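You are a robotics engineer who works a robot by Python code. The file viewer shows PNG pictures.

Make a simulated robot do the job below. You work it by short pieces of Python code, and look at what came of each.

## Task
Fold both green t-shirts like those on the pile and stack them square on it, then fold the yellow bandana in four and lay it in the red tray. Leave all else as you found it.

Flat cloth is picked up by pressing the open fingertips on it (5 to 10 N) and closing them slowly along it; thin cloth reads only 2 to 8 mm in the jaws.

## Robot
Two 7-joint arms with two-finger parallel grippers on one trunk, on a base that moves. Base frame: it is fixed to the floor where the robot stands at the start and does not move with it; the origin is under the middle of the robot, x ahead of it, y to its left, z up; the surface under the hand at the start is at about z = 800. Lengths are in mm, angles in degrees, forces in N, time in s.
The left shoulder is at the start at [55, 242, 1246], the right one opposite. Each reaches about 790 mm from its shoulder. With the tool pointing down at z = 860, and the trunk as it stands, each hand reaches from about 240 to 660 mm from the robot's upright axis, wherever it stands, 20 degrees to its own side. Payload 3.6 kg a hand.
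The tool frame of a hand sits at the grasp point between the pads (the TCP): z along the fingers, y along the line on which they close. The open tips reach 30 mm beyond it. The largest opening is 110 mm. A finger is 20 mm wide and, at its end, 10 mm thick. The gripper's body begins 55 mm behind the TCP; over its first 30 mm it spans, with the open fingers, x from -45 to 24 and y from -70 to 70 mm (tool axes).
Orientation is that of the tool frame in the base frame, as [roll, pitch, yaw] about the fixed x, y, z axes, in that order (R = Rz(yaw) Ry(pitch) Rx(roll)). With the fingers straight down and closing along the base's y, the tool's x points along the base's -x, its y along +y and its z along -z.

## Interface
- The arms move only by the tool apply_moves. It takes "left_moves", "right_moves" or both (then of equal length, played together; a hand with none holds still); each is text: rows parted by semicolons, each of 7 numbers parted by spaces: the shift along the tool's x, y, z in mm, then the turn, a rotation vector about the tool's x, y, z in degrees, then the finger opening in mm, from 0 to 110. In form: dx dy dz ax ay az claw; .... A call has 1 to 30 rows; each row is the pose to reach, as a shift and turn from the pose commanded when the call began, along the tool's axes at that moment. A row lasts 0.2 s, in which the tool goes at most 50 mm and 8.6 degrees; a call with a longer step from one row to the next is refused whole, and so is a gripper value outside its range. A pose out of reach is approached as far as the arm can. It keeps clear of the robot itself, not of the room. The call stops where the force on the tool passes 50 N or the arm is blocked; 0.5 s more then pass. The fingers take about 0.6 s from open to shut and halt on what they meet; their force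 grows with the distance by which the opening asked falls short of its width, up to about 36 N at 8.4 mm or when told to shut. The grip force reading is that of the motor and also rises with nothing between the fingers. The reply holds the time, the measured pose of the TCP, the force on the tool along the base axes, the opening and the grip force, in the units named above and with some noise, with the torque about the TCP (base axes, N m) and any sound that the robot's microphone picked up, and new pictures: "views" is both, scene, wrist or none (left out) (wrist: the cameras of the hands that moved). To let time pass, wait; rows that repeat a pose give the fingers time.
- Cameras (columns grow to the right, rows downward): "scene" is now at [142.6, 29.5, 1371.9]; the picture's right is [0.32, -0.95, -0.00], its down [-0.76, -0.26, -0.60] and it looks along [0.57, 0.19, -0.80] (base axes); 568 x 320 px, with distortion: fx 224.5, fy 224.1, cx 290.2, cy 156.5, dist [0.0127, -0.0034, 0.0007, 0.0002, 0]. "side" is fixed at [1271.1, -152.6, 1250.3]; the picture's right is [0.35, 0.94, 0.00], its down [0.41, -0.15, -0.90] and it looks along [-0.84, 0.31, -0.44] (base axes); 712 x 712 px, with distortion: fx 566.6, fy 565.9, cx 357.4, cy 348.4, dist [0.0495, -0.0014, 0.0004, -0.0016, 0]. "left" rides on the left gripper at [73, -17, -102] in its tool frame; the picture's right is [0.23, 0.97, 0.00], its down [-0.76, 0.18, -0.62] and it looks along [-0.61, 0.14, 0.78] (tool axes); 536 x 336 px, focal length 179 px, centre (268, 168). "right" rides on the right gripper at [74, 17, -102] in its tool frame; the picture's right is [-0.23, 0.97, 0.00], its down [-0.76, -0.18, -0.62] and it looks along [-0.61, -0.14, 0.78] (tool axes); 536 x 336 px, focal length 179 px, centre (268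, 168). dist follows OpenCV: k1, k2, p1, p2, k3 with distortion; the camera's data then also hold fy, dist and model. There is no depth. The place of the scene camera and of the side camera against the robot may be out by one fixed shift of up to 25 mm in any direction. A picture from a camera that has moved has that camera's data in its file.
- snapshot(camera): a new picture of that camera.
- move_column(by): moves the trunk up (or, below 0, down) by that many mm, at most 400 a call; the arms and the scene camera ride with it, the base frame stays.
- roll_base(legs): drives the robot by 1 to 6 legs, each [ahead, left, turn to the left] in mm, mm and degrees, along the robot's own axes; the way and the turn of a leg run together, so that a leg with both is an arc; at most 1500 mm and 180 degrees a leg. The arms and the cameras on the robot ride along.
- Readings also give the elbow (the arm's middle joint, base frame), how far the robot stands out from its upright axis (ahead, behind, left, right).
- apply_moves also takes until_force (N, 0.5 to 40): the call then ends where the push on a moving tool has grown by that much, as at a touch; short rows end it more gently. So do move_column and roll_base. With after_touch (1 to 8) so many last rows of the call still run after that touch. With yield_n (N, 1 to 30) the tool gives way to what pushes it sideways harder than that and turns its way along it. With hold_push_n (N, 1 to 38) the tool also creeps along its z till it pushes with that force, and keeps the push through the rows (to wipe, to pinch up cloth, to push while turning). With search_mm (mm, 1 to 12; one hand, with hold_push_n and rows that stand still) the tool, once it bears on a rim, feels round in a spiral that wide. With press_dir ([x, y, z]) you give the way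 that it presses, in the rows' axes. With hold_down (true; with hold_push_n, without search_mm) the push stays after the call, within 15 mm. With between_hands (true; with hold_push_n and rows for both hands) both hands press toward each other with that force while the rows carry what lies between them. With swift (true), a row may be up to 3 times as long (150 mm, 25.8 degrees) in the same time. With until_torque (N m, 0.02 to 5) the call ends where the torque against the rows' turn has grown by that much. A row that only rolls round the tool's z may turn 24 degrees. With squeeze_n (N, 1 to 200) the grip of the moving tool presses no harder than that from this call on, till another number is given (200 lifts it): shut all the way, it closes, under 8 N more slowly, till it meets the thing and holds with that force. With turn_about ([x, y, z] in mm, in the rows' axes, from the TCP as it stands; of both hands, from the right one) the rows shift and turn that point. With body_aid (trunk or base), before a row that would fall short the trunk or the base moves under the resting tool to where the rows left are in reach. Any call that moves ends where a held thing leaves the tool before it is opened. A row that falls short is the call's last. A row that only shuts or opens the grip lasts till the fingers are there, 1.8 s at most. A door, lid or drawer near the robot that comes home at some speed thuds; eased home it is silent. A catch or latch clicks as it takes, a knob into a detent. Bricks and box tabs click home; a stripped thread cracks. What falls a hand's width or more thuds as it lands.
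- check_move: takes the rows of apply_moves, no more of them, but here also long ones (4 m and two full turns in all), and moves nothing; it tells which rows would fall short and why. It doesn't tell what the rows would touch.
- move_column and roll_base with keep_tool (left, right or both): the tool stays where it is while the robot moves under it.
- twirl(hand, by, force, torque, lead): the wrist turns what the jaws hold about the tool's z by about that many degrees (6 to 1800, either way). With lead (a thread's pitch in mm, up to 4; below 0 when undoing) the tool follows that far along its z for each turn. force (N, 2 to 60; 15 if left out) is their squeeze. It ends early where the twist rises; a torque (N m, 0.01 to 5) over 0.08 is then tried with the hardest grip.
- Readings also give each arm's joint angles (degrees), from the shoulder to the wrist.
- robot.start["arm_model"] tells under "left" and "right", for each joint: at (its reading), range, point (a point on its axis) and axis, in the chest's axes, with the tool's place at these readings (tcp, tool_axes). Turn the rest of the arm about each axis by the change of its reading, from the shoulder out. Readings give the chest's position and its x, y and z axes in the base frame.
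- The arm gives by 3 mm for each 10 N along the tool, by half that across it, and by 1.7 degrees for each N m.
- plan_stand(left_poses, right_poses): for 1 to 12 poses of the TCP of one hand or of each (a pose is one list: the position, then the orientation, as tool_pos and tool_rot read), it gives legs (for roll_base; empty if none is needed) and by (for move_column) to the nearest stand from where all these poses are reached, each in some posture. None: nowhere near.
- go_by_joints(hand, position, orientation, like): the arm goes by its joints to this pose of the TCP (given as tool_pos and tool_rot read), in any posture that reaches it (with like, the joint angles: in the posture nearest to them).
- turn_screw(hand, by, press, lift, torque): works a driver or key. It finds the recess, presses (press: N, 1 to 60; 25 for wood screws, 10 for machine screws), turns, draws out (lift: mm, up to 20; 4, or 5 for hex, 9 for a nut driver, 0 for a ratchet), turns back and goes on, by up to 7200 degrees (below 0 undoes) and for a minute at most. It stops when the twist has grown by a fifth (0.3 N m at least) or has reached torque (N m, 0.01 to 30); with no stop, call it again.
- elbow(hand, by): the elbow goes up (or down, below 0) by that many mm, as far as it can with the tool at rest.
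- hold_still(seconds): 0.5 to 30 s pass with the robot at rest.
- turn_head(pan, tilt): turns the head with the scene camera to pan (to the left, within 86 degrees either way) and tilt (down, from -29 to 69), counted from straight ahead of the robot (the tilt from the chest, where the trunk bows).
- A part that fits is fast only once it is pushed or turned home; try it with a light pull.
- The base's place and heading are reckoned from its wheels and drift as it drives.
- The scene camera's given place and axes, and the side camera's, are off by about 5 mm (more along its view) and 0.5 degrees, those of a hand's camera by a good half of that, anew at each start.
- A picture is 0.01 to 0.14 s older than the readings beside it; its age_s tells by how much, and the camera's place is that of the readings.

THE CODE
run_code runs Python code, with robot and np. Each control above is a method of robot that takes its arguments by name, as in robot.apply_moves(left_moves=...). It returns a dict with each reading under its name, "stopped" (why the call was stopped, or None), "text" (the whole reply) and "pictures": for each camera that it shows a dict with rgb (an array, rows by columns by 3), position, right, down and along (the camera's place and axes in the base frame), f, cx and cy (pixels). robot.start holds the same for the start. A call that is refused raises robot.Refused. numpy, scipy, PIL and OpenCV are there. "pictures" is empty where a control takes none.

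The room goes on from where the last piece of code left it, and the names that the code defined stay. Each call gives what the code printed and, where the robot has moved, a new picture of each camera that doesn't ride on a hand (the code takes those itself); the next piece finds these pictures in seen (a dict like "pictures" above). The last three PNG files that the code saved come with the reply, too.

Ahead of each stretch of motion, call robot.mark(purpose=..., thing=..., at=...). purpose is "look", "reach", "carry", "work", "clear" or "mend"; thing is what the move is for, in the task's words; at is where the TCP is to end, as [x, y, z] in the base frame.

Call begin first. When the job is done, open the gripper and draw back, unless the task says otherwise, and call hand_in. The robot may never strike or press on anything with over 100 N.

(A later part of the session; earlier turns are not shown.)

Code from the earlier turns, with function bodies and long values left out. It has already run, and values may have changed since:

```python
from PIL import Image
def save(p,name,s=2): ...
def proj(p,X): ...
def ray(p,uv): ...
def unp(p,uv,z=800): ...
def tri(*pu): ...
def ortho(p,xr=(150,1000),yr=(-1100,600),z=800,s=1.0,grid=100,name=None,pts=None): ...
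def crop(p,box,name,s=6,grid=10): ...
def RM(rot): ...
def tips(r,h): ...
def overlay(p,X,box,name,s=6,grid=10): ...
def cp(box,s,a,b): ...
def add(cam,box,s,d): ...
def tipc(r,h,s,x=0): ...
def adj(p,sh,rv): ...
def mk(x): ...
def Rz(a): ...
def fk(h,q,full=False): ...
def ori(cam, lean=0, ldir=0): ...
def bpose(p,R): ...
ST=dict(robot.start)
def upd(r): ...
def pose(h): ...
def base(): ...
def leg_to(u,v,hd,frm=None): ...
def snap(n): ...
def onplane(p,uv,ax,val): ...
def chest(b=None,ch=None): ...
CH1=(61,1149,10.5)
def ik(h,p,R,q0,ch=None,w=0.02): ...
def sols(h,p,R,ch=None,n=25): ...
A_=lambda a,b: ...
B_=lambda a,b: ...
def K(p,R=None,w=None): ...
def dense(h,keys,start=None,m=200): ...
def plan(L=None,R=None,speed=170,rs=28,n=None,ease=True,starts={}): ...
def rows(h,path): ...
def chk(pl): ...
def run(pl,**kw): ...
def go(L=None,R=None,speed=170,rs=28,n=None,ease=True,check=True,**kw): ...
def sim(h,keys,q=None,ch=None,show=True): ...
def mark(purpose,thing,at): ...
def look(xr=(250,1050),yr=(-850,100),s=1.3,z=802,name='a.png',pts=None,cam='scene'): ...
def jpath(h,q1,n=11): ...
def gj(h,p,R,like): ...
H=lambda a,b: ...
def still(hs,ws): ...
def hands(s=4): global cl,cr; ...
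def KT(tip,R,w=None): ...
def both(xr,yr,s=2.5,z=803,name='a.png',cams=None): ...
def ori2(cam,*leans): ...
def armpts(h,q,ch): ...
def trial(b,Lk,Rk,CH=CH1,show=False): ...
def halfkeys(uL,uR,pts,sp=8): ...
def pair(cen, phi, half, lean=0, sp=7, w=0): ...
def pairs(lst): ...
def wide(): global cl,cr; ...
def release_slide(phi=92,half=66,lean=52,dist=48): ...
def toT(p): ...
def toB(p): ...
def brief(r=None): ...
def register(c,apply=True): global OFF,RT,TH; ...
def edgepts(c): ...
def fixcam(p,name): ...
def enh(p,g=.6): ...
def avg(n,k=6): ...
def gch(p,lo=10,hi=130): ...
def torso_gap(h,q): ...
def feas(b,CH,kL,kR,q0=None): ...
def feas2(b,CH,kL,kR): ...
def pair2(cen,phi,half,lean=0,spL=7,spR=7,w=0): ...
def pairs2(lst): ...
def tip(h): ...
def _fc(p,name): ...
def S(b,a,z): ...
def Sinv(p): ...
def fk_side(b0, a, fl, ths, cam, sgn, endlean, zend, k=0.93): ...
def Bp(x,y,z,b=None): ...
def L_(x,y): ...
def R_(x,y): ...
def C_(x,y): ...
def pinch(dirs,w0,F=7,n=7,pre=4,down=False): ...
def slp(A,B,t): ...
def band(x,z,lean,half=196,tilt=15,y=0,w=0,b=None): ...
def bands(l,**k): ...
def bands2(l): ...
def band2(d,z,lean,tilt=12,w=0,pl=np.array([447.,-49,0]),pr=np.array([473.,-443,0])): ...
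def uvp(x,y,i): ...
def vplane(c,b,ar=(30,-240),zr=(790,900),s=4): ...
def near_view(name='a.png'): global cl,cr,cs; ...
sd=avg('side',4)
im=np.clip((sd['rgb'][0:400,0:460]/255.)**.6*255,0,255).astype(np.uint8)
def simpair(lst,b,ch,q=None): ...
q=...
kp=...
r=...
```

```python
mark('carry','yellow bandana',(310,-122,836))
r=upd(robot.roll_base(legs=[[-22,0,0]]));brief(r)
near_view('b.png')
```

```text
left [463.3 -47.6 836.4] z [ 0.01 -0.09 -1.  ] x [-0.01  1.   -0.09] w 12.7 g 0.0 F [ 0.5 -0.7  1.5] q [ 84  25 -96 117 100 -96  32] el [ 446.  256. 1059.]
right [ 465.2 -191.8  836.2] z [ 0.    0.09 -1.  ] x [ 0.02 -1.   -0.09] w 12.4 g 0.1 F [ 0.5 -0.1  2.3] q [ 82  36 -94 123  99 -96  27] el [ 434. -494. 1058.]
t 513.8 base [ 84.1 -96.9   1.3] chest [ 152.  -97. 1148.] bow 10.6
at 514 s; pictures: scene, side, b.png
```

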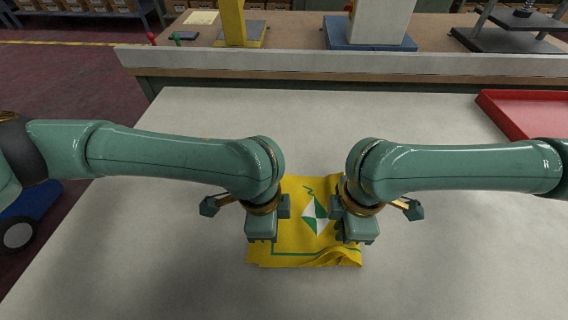

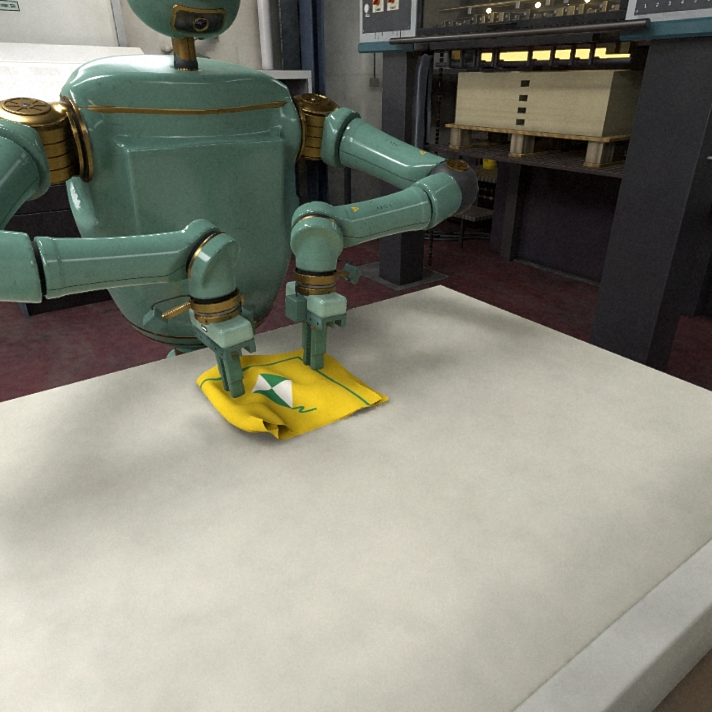

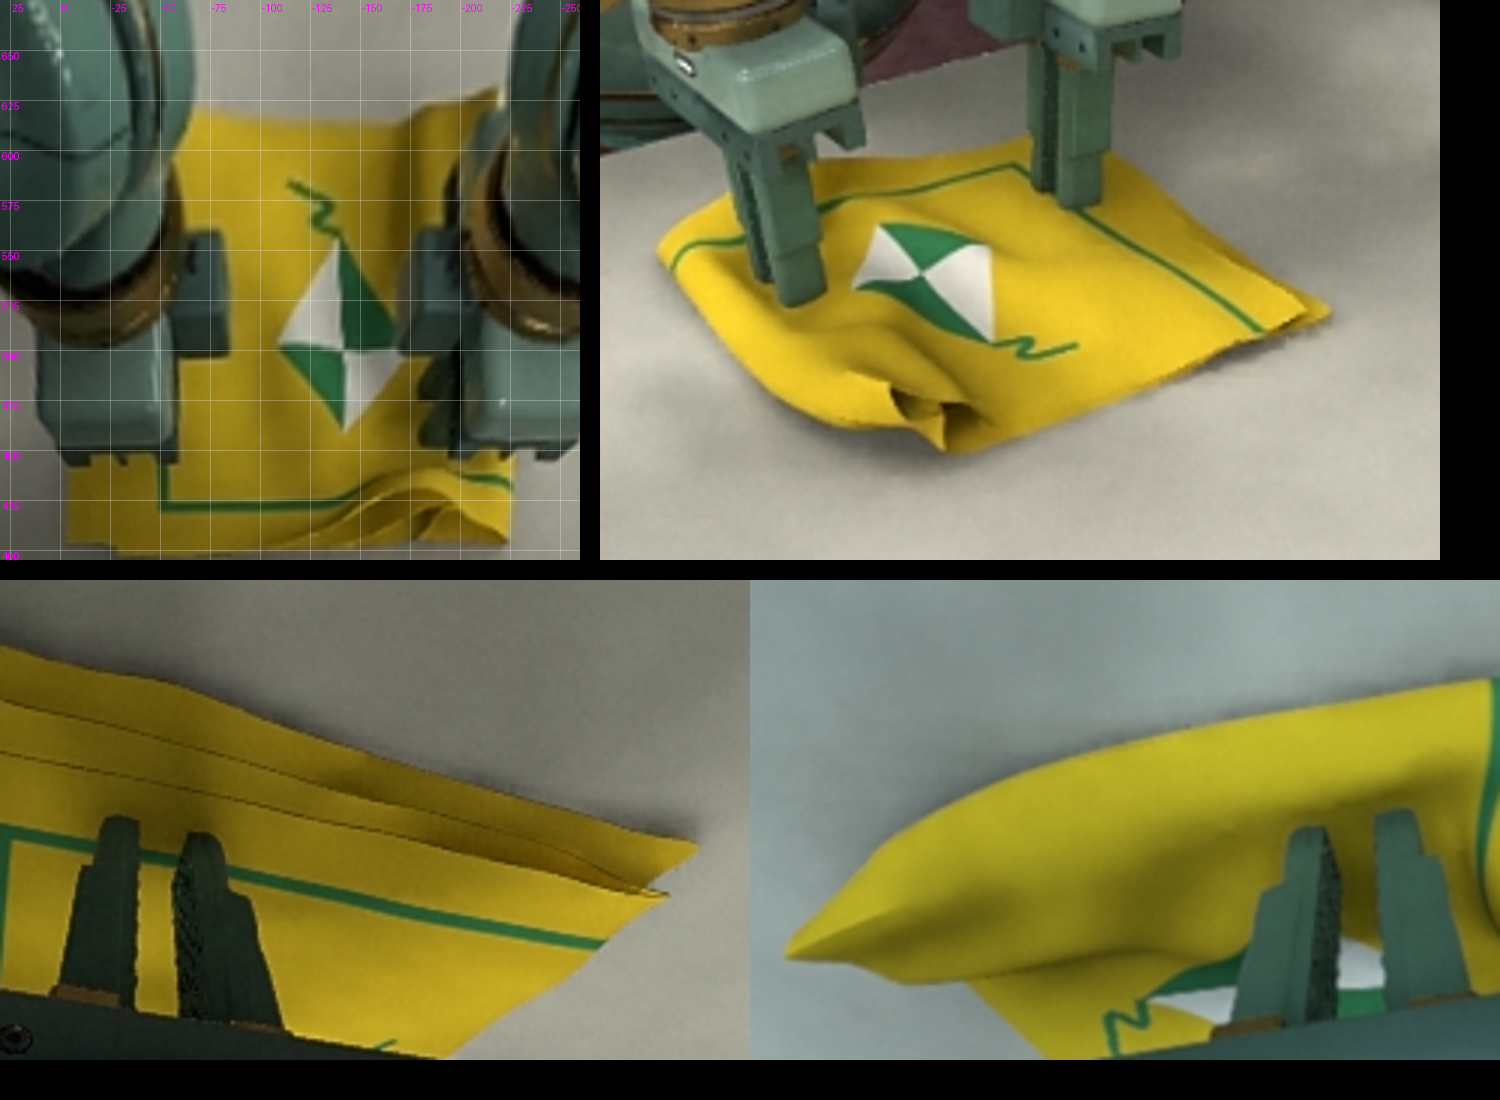

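```python
r=upd(robot.roll_base(legs=[[-152,3,0]]));brief(r)
cl=avg('left',3);cr=avg('right',3);cs=avg('scene',4);sd=avg('side',3)
both([(210,490),(210,490)],[(-170,30),(-260,-60)],s=3,z=801)
Image.fromarray(cs['rgb'][150:300,220:400]).resize((1080,900),Image.BICUBIC).save('b.png')
wide()
```

```text
left [310.5 -49.6 836.7] z [ 0.01 -0.09 -1.  ] x [-0.01  1.   -0.09] w 12.7 g 0.0 F [ 0.6 -0.2  1.3] q [ 84  25 -96 117 100 -96  32] el [ 295.  254. 1059.]
right [ 312.7 -194.3  836.7] z [ 0.    0.09 -1.  ] x [ 0.02 -1.   -0.09] w 12.4 g 0.1 F [ 0.5 -0.4  1. ] q [ 82  36 -94 123  99 -96  27] el [ 280. -497. 1059.]
t 515.9 base [-65.1 -99.    1.1] chest [  -1.  -98. 1148.] bow 10.6
at 516 s; pictures: scene, side, a.png, b.png, h.png
```

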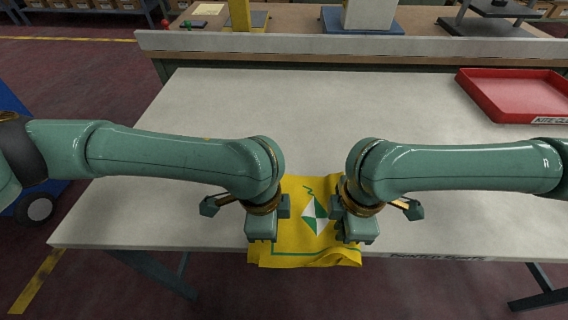

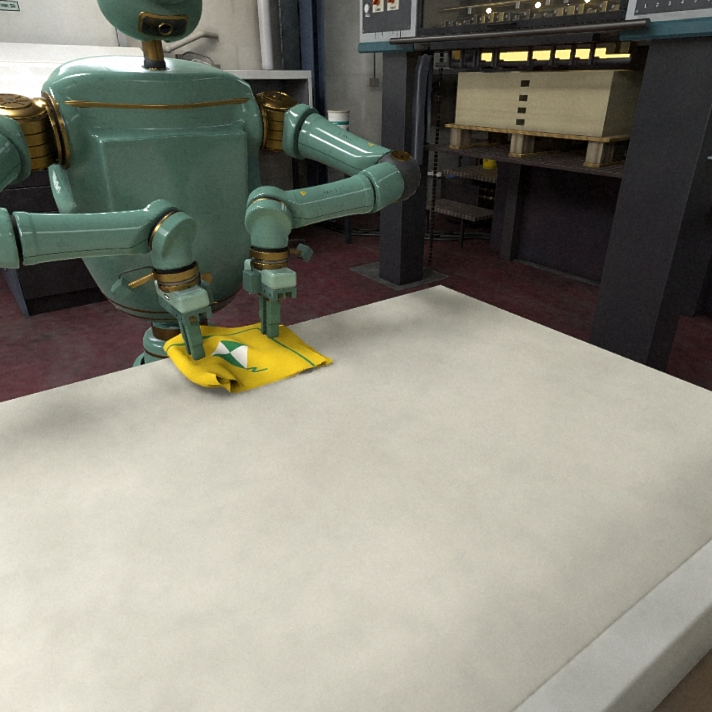

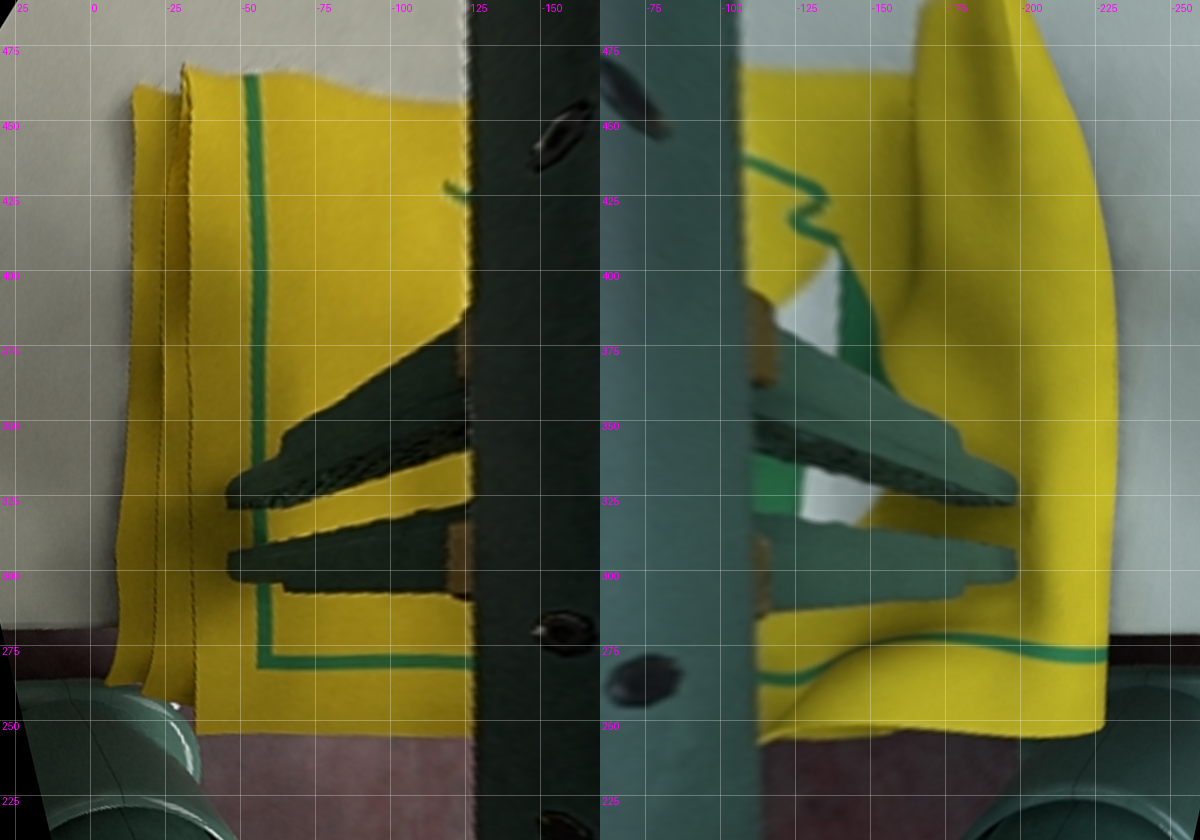

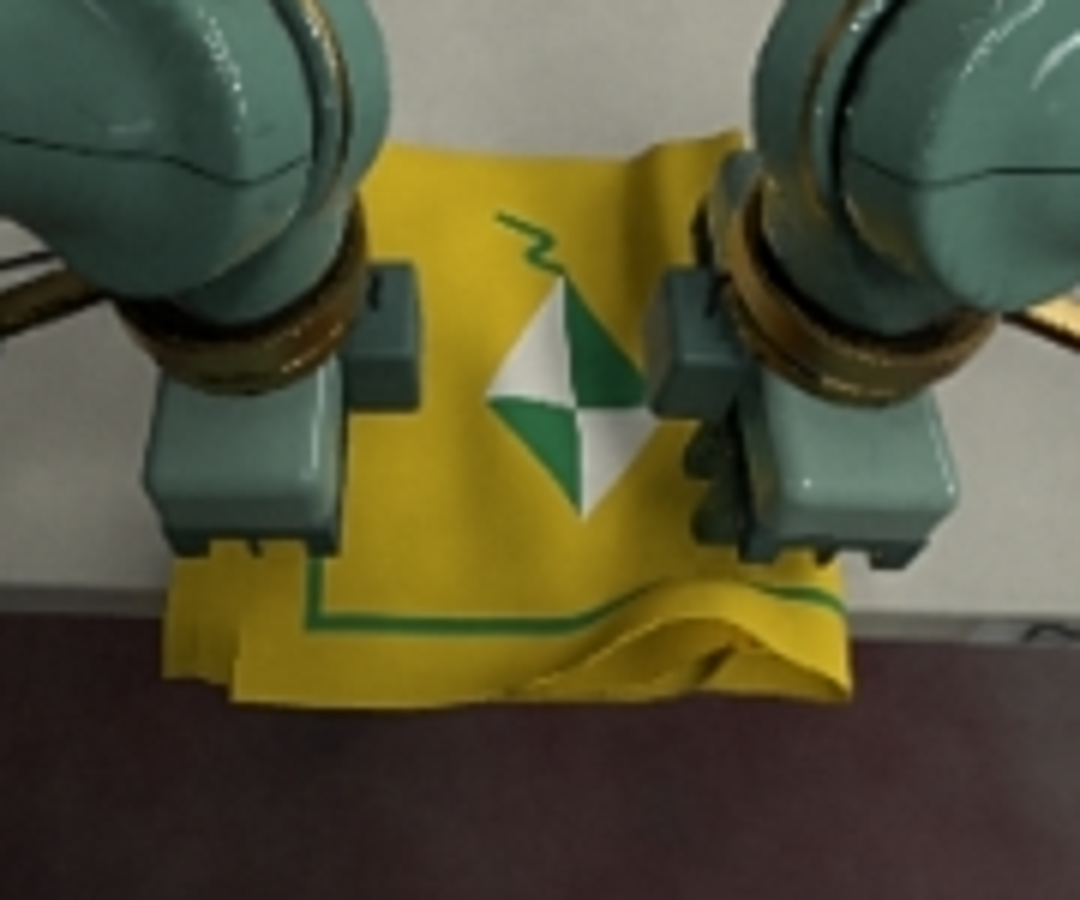

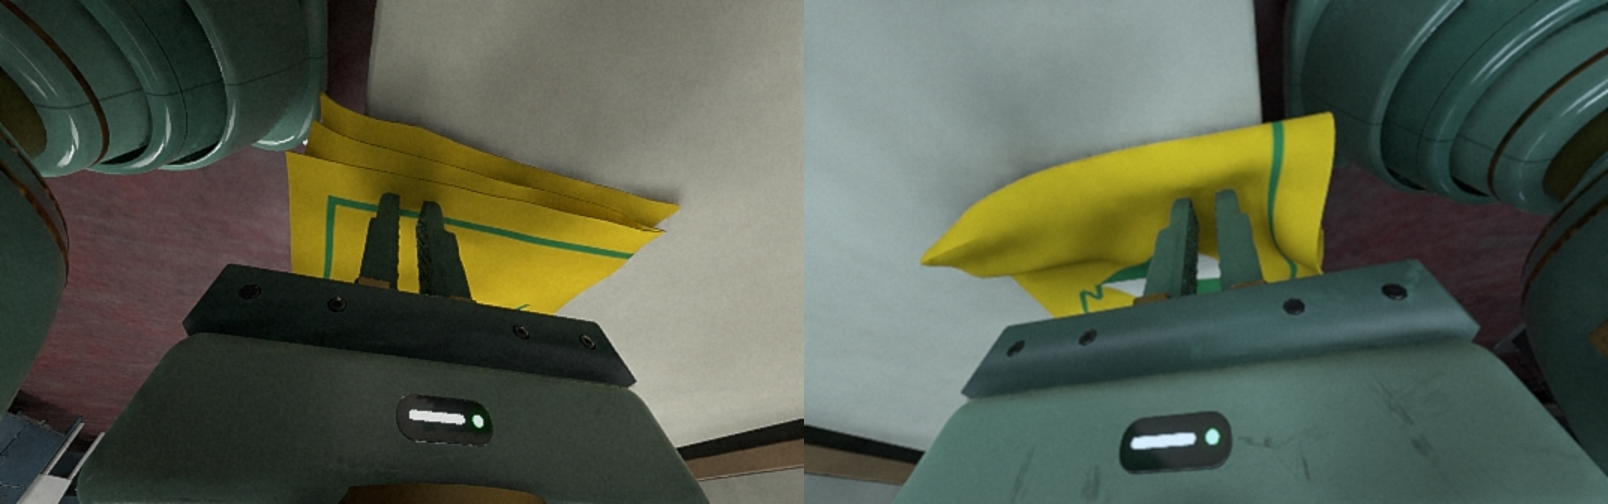

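```python
mark('reach','yellow bandana',(200,-122,815))
r=go(**pairs([((310,-122,835),90.5,70,2,5,14),((304,-122,856),90.5,70,5,5,20)]),speed=120)
r=upd(robot.roll_base(legs=[[-190,0,0]]));brief(r)
c=snap('scene');register(c)
print(tip('left'),tip('right'))
c=look(xr=(150,550),yr=(-350,100),s=2.2,z=802)
```

```text
3 rows: every row is in reach
left [301.4 -49.6 885.8] z [ 0.08 -0.08 -0.99] x [-0.    1.   -0.09] w 19.7 g 0.1 F [ 0.6 -0.3 -0.6] q [  92   25  -96  125  103 -100   41] el [ 303.  255. 1097.]
right [ 302.6 -195.   885.8] z [ 0.08  0.09 -0.99] x [ 0.02 -1.   -0.09] w 20.2 g 0.0 F [-0.1  0.  -0.7] q [  90   37  -94  132  102 -100   36] el [ 286. -501. 1092.]
t 517.4 base [-65.1 -98.9   1.1] chest [  -0.  -98. 1148.] bow 10.7
left [112.7 -54.  885.9] z [ 0.08 -0.08 -0.99] x [-0.    1.   -0.09] w 19.7 g 0.0 F [-0.1  0.1  0. ] q [  92   25  -96  124  103 -100   41] el [ 115.  251. 1097.]
right [ 113.5 -199.1  886. ] z [ 0.08  0.09 -0.99] x [ 0.01 -1.   -0.09] w 20.2 g 0.1 F [-0.1 -0.1 -0.1] q [  90   37  -94  131  102 -100   36] el [  98. -505. 1092.]
t 519.2 base [-254.9 -104.7    0.7] chest [-190. -102. 1148.] bow 10.6
reg [ 3.91 -5.67  0.59] {'near': (3, 2.5), 'far': (45, -0.1), 'left': (19, 0.2), 'right': (0, 0.0)}
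[119.7  -61.03 856.11] [ 121.91 -200.79  856.23]
at 519 s; pictures: scene, side, a.png
```

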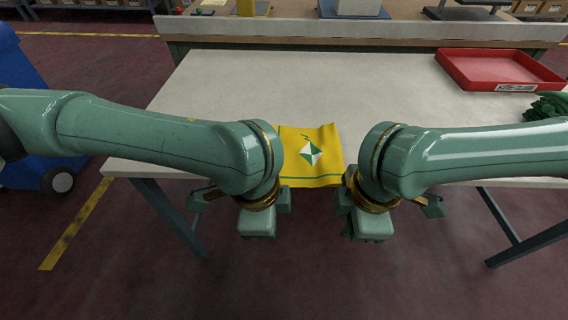

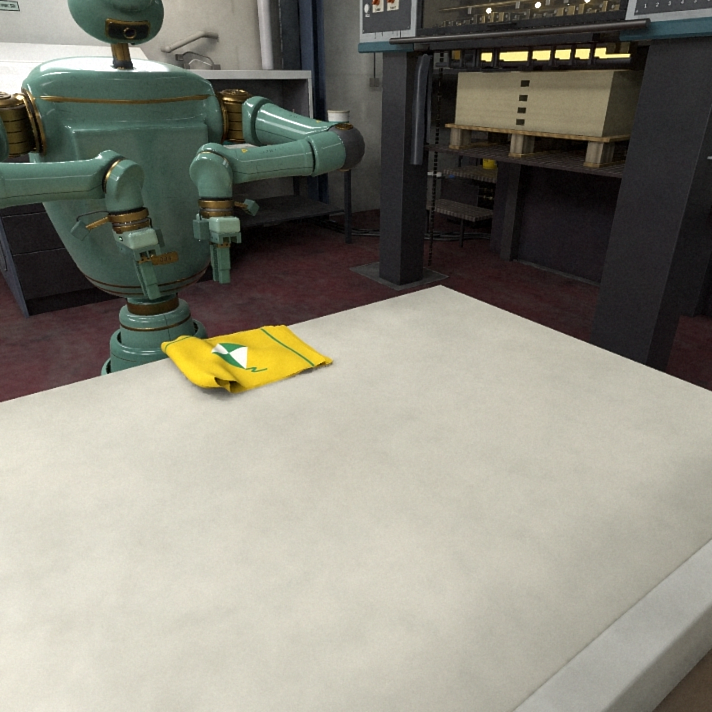

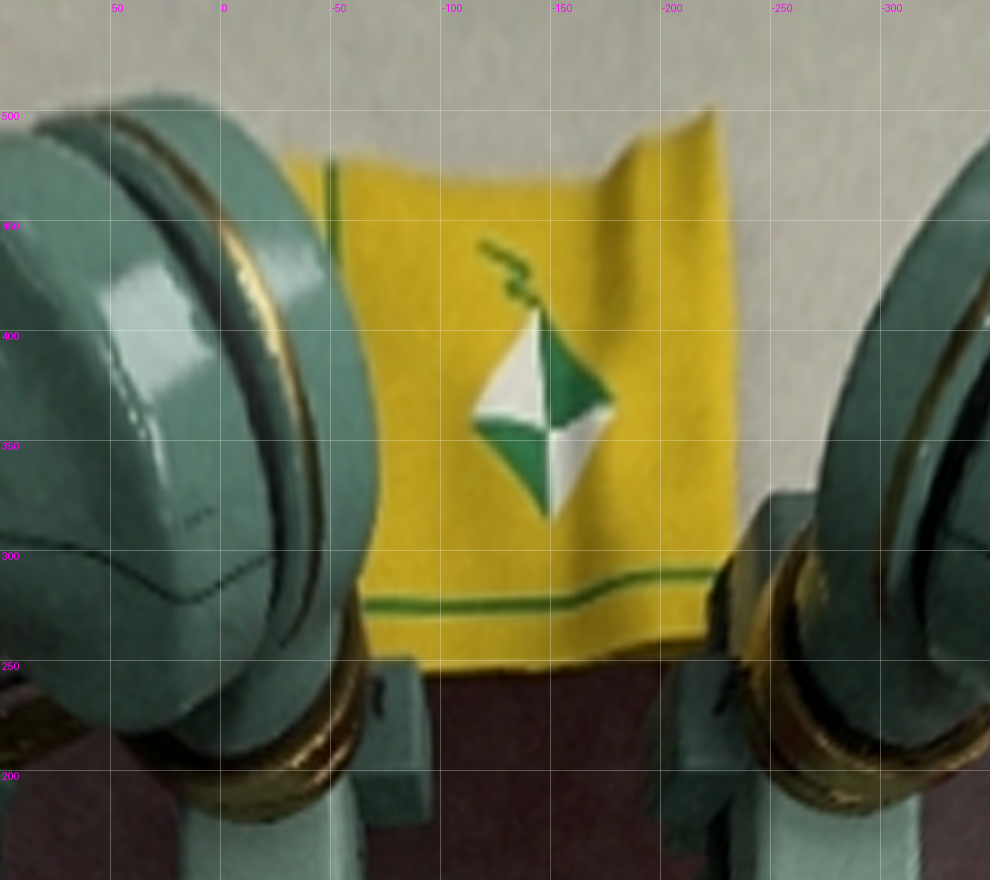

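```python
kp=[((165,-127,835),90.5,70,35,5,45),((215,-123,800),90,70,75,5,64)]
pl=plan(**pairs(kp),speed=170,rs=32);print(chk(pl),len(pl['left']))
mark('reach','yellow bandana',(186,-123,808))
r=run(pl)
cl=avg('left',3);cr=avg('right',3);cs=avg('scene',4)
I=Image.new('RGB',(1608,1000))
I.paste(Image.fromarray(cl['rgb'][20:240,150:418]).resize((804,660),Image.BICUBIC),(0,0));I.paste(Image.fromarray(cr['rgb'][20:240,118:386]).resize((804,660),Image.BICUBIC),(804,0))
I.paste(Image.fromarray(cs['rgb'][150:218,220:380]).resize((800,340),Image.BICUBIC),(0,660))
I.save('h.png')
```

```text
13 rows: every row is in reach
True 13
left [185.9 -50.1 807.4] z [ 0.96 -0.09 -0.26] x [ 0.08  1.   -0.02] w 63.7 g 0.1 F [ 0.1 -0.5 -0.5] q [  73   17 -126  114   20 -126   73] el [ 89. 209. 989.]
right [ 186.3 -195.1  807.6] z [ 0.96  0.09 -0.26] x [ 0.08 -1.   -0.02] w 63.2 g 0.0 F [-1.3 -1.1  1.9] q [  68   27 -121  118   12 -123   68] el [  80. -464.  976.]
t 522.3 base [-250.  -113.1    1.3] chest [-184. -110. 1148.] bow 10.6
at 522 s; pictures: scene, side, h.png
```

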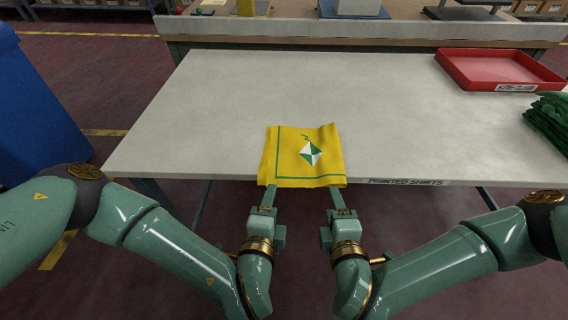

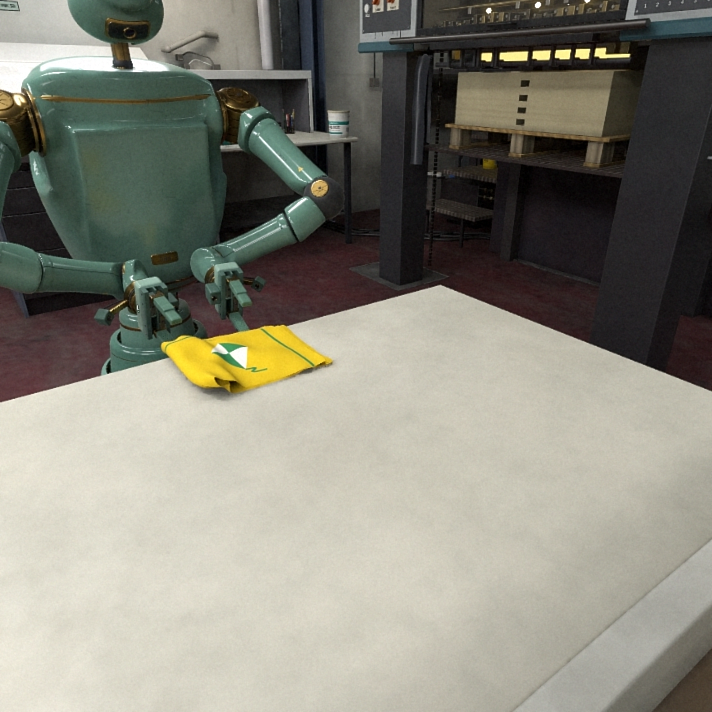

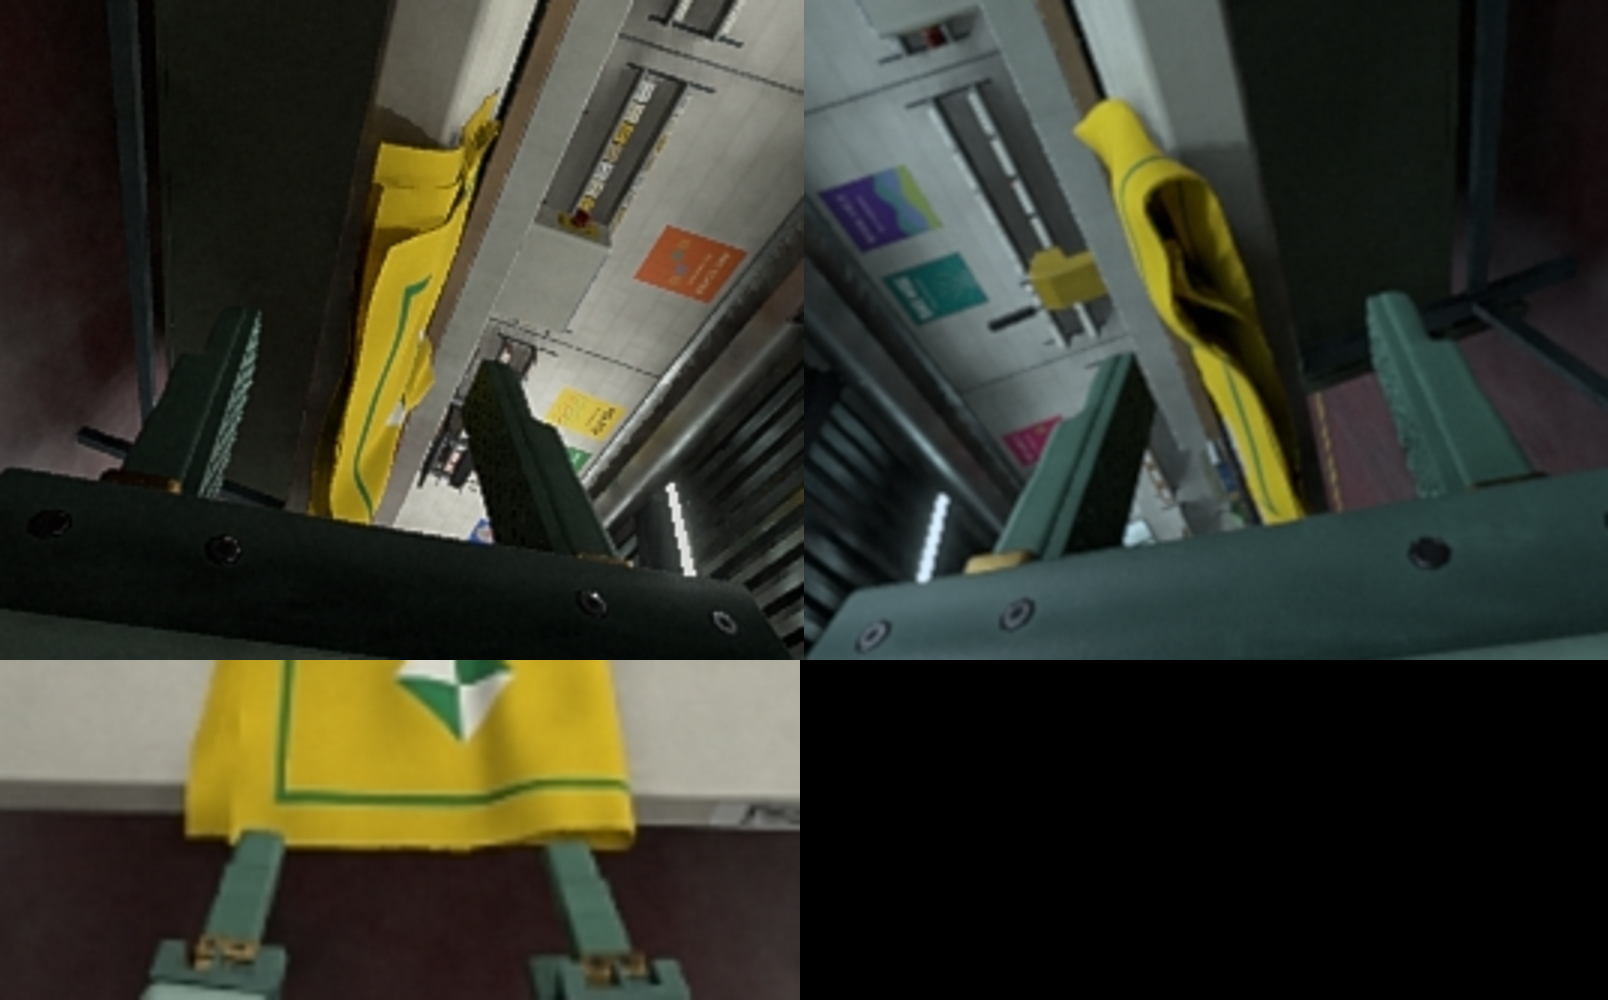

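```python
Lp=lambda x,y:(150+x/3,20+y/3);Rp=lambda x,y:(118+(x-804)/3,20+y/3);Sp=lambda x,y:(220+x/5-.4,150+(y-660)/5-.4)
try:
    print('green corner',tri(cl,Lp(417,285),cs,Sp(281,797)))
except Exception as e: print(e)
for x,y in((20,782),(150,784),(660,797),(780,799)): print('scene top edge',onplane(cs,Sp(x,y),2,800).round(1))
# overlay predicted edges for u=278
from PIL import ImageDraw
def ov(c,box,s,U):
    im=Image.fromarray(c['rgb'][box[1]:box[3],box[0]:box[2]]).resize(((box[2]-box[0])*s,(box[3]-box[1])*s),Image.BICUBIC);d=ImageDraw.Draw(im)
    for u,col in U:
        for z in(800,775):
            P=proj(c,[(u,v,z) for v in np.arange(-420,200,20)])
            for p in P:
                x,y=(p[0]-box[0]+.5)*s,(p[1]-box[1]+.5)*s;d.ellipse([x-1.5,y-1.5,x+1.5,y+1.5],fill=col)
    return im
I=Image.new('RGB',(1600,1000));U=[(278,(255,0,0))]
I.paste(ov(cl,(200,0,360,200),5,U),(0,0));I.paste(ov(cr,(176,0,336,200),5,U),(800,0));I.save('a.png')
sd=avg('side',3)
I=ov(cs,(220,140,380,220),8,U);d=ImageDraw.Draw(I)
for h in('left','right'):
    p,R=pose(h)
    for sy in(-1,1):
        for sx in(-10,10):
            q=proj(cs,p+R@np.array([sx,sy*42,30]))[0];x,y=(q[0]-220+.5)*8,(q[1]-140+.5)*8;d.ellipse([x-3,y-3,x+3,y+3],outline=(0,255,255))
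I.save('b.png')
```

```text
too many values to unpack (expected 2)
scene top edge [279.7  78.6 800. ]
scene top edge [280.9  11.7 800. ]
scene top edge [ 282.8 -249.8  800. ]
scene top edge [ 284.  -310.9  800. ]
at 522 s; pictures: a.png, b.png
```

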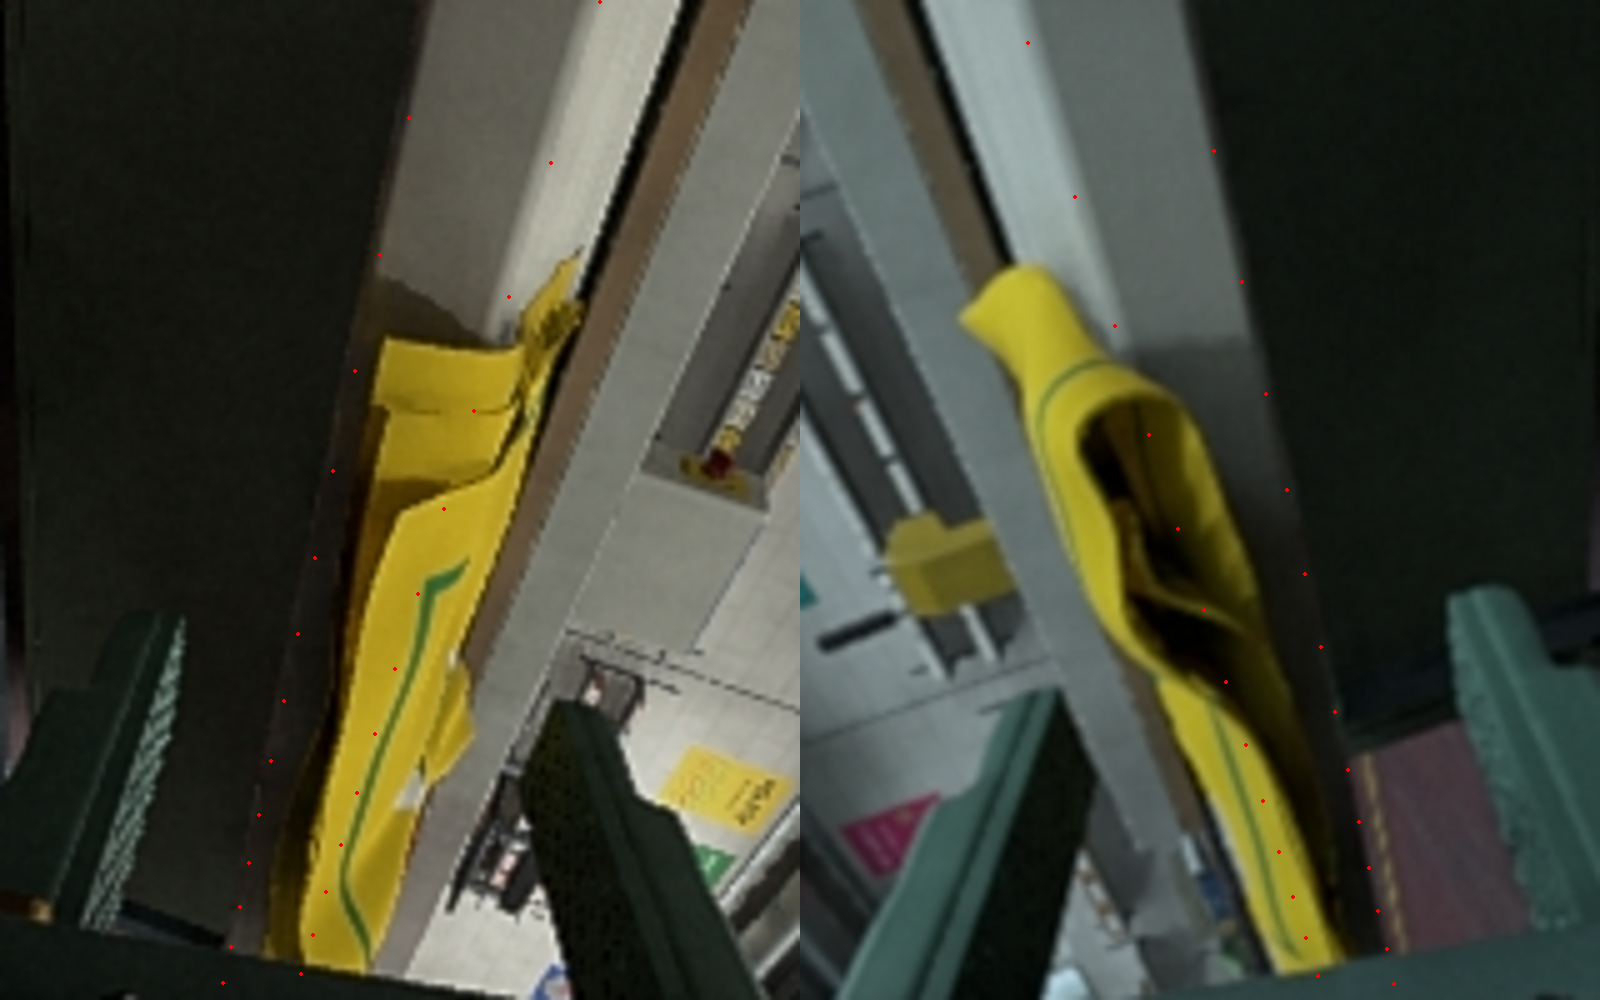

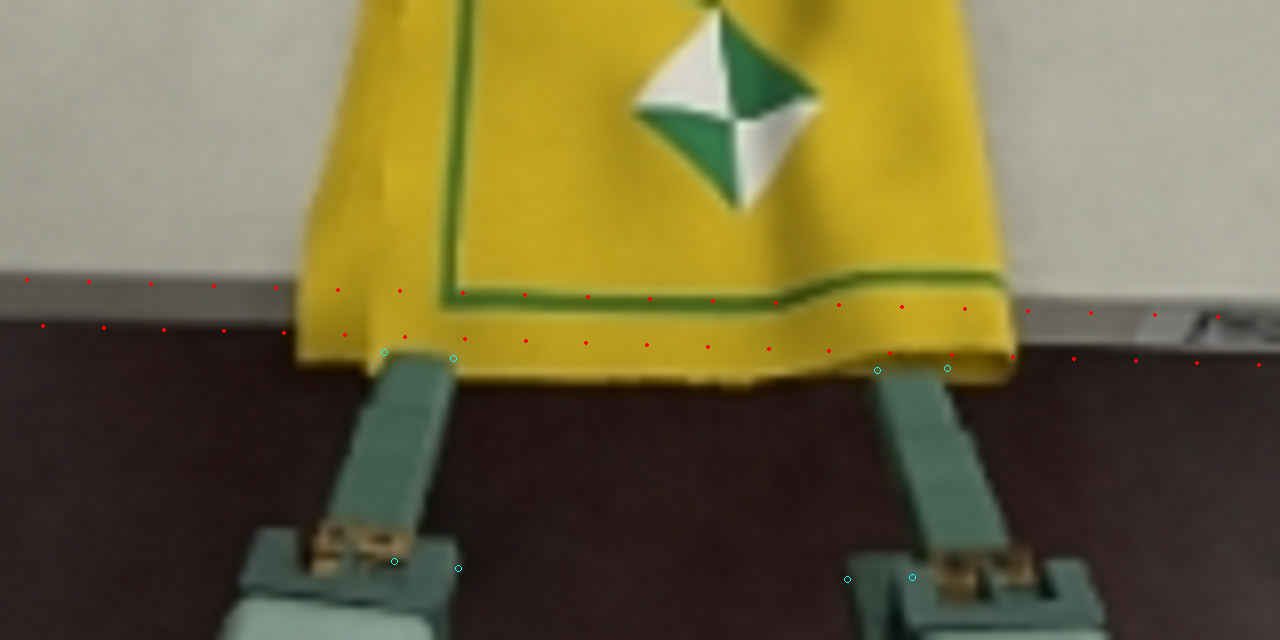

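```python
f=lambda x,y:(x-.4,y-.4)
print('3rd corner',tri((cl,f(277,67.6)),(cs,f(257.2,185.2))))
print('top corner',tri((cl,f(280,103)),(cs,f(265.9,186.9))))
print('green',tri((cl,f(285.6,115.4)),(cs,f(275.9,177.5))))
print('loop',tri((cr,f(242,78)),(cs,f(346.6,185.6))))
print(tip('left'),tip('right'))
```

```text
3rd corner (array([260.8,  -8.3, 783.1]), array([0.5, 0.5]))
top corner (array([248.4, -32.5, 795.4]), array([0., 0.]))
green (array([274.7, -54.8, 801.1]), array([0.9, 0.9]))
loop (array([ 256.1, -233.3,  802.1]), array([1.3, 1.3]))
[214.76 -52.71 799.59] [ 215.17 -192.52  799.89]
at 522 s; pictures: none, as the robot has not moved
```

```python
mark('reach','yellow bandana',(247,-126,811))
r=go(**pairs([((250,-126,799),90,71,75,5,64),((279,-126,799),90,71,75,5,64)]),speed=90,until_force=None) if False else go(**pairs([((250,-126,799),90,71,75,5,64),((279,-126,799),90,71,75,5,64)]),speed=90)
def jaw_view(name='h.png'):
    global cl,cr,cs
    cl=avg('left',3);cr=avg('right',3);cs=avg('scene',4)
    I=Image.new('RGB',(1608,1060))
    I.paste(Image.fromarray(cl['rgb'][20:240,150:418]).resize((804,660),Image.BICUBIC),(0,0));I.paste(Image.fromarray(cr['rgb'][20:240,118:386]).resize((804,660),Image.BICUBIC),(804,0))
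    I.paste(Image.fromarray(cs['rgb'][115:215,220:380]).resize((640,400),Image.BICUBIC),(0,660))
    I.save(name)
jaw_view('a.png')
if abs(ST['left_force'][0])<3 and abs(ST['right_force'][0])<3:
    ws=[54,44,34,25,16,8,0,0,0]
    ks=[pair((279-4*min(1,(64-w)/56),-126,799+4*min(1,(64-w)/56)),90,71,75,5,w) for w in ws]
    r=run({'left':[k[0] for k in ks],'right':[k[1] for k in ks]})
    jaw_view('h.png')
```

```text
5 rows: every row is in reach
left [250.7 -52.6 807.2] z [ 0.96 -0.09 -0.26] x [ 0.08  1.   -0.02] w 63.7 g 0.0 F [-0.1 -0.3 -0.3] q [  82   14 -129  105   21 -112   73] el [ 113.  192. 1028.]
right [ 250.8 -199.9  807.2] z [ 0.96  0.09 -0.26] x [ 0.08 -1.   -0.02] w 63.2 g 0.0 F [-1.4 -1.   2.2] q [  77   26 -123  111   12 -110   67] el [ 104. -458. 1011.]
t 523.8 base [-250.  -113.1    1.3] chest [-184. -110. 1148.] bow 10.7
left [245.8 -52.4 811.2] z [ 0.96 -0.09 -0.25] x [ 0.08  1.   -0.02] w 3.5 g 32.6 F [ 0.2 -0.5  2.8] q [  81   14 -128  106   21 -113   72] el [ 112.  195. 1026.]
right [ 246.1 -199.7  812.8] z [ 0.97  0.09 -0.24] x [ 0.08 -1.   -0.02] w 4.9 g 31.9 F [-0.5 -1.2  9.1] q [  76   26 -123  112   12 -112   67] el [ 102. -460. 1010.]
t 526.5 base [-250.  -113.1    1.3] chest [-185. -110. 1148.] bow 10.6
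at 527 s; pictures: scene, side, a.png, h.png
```

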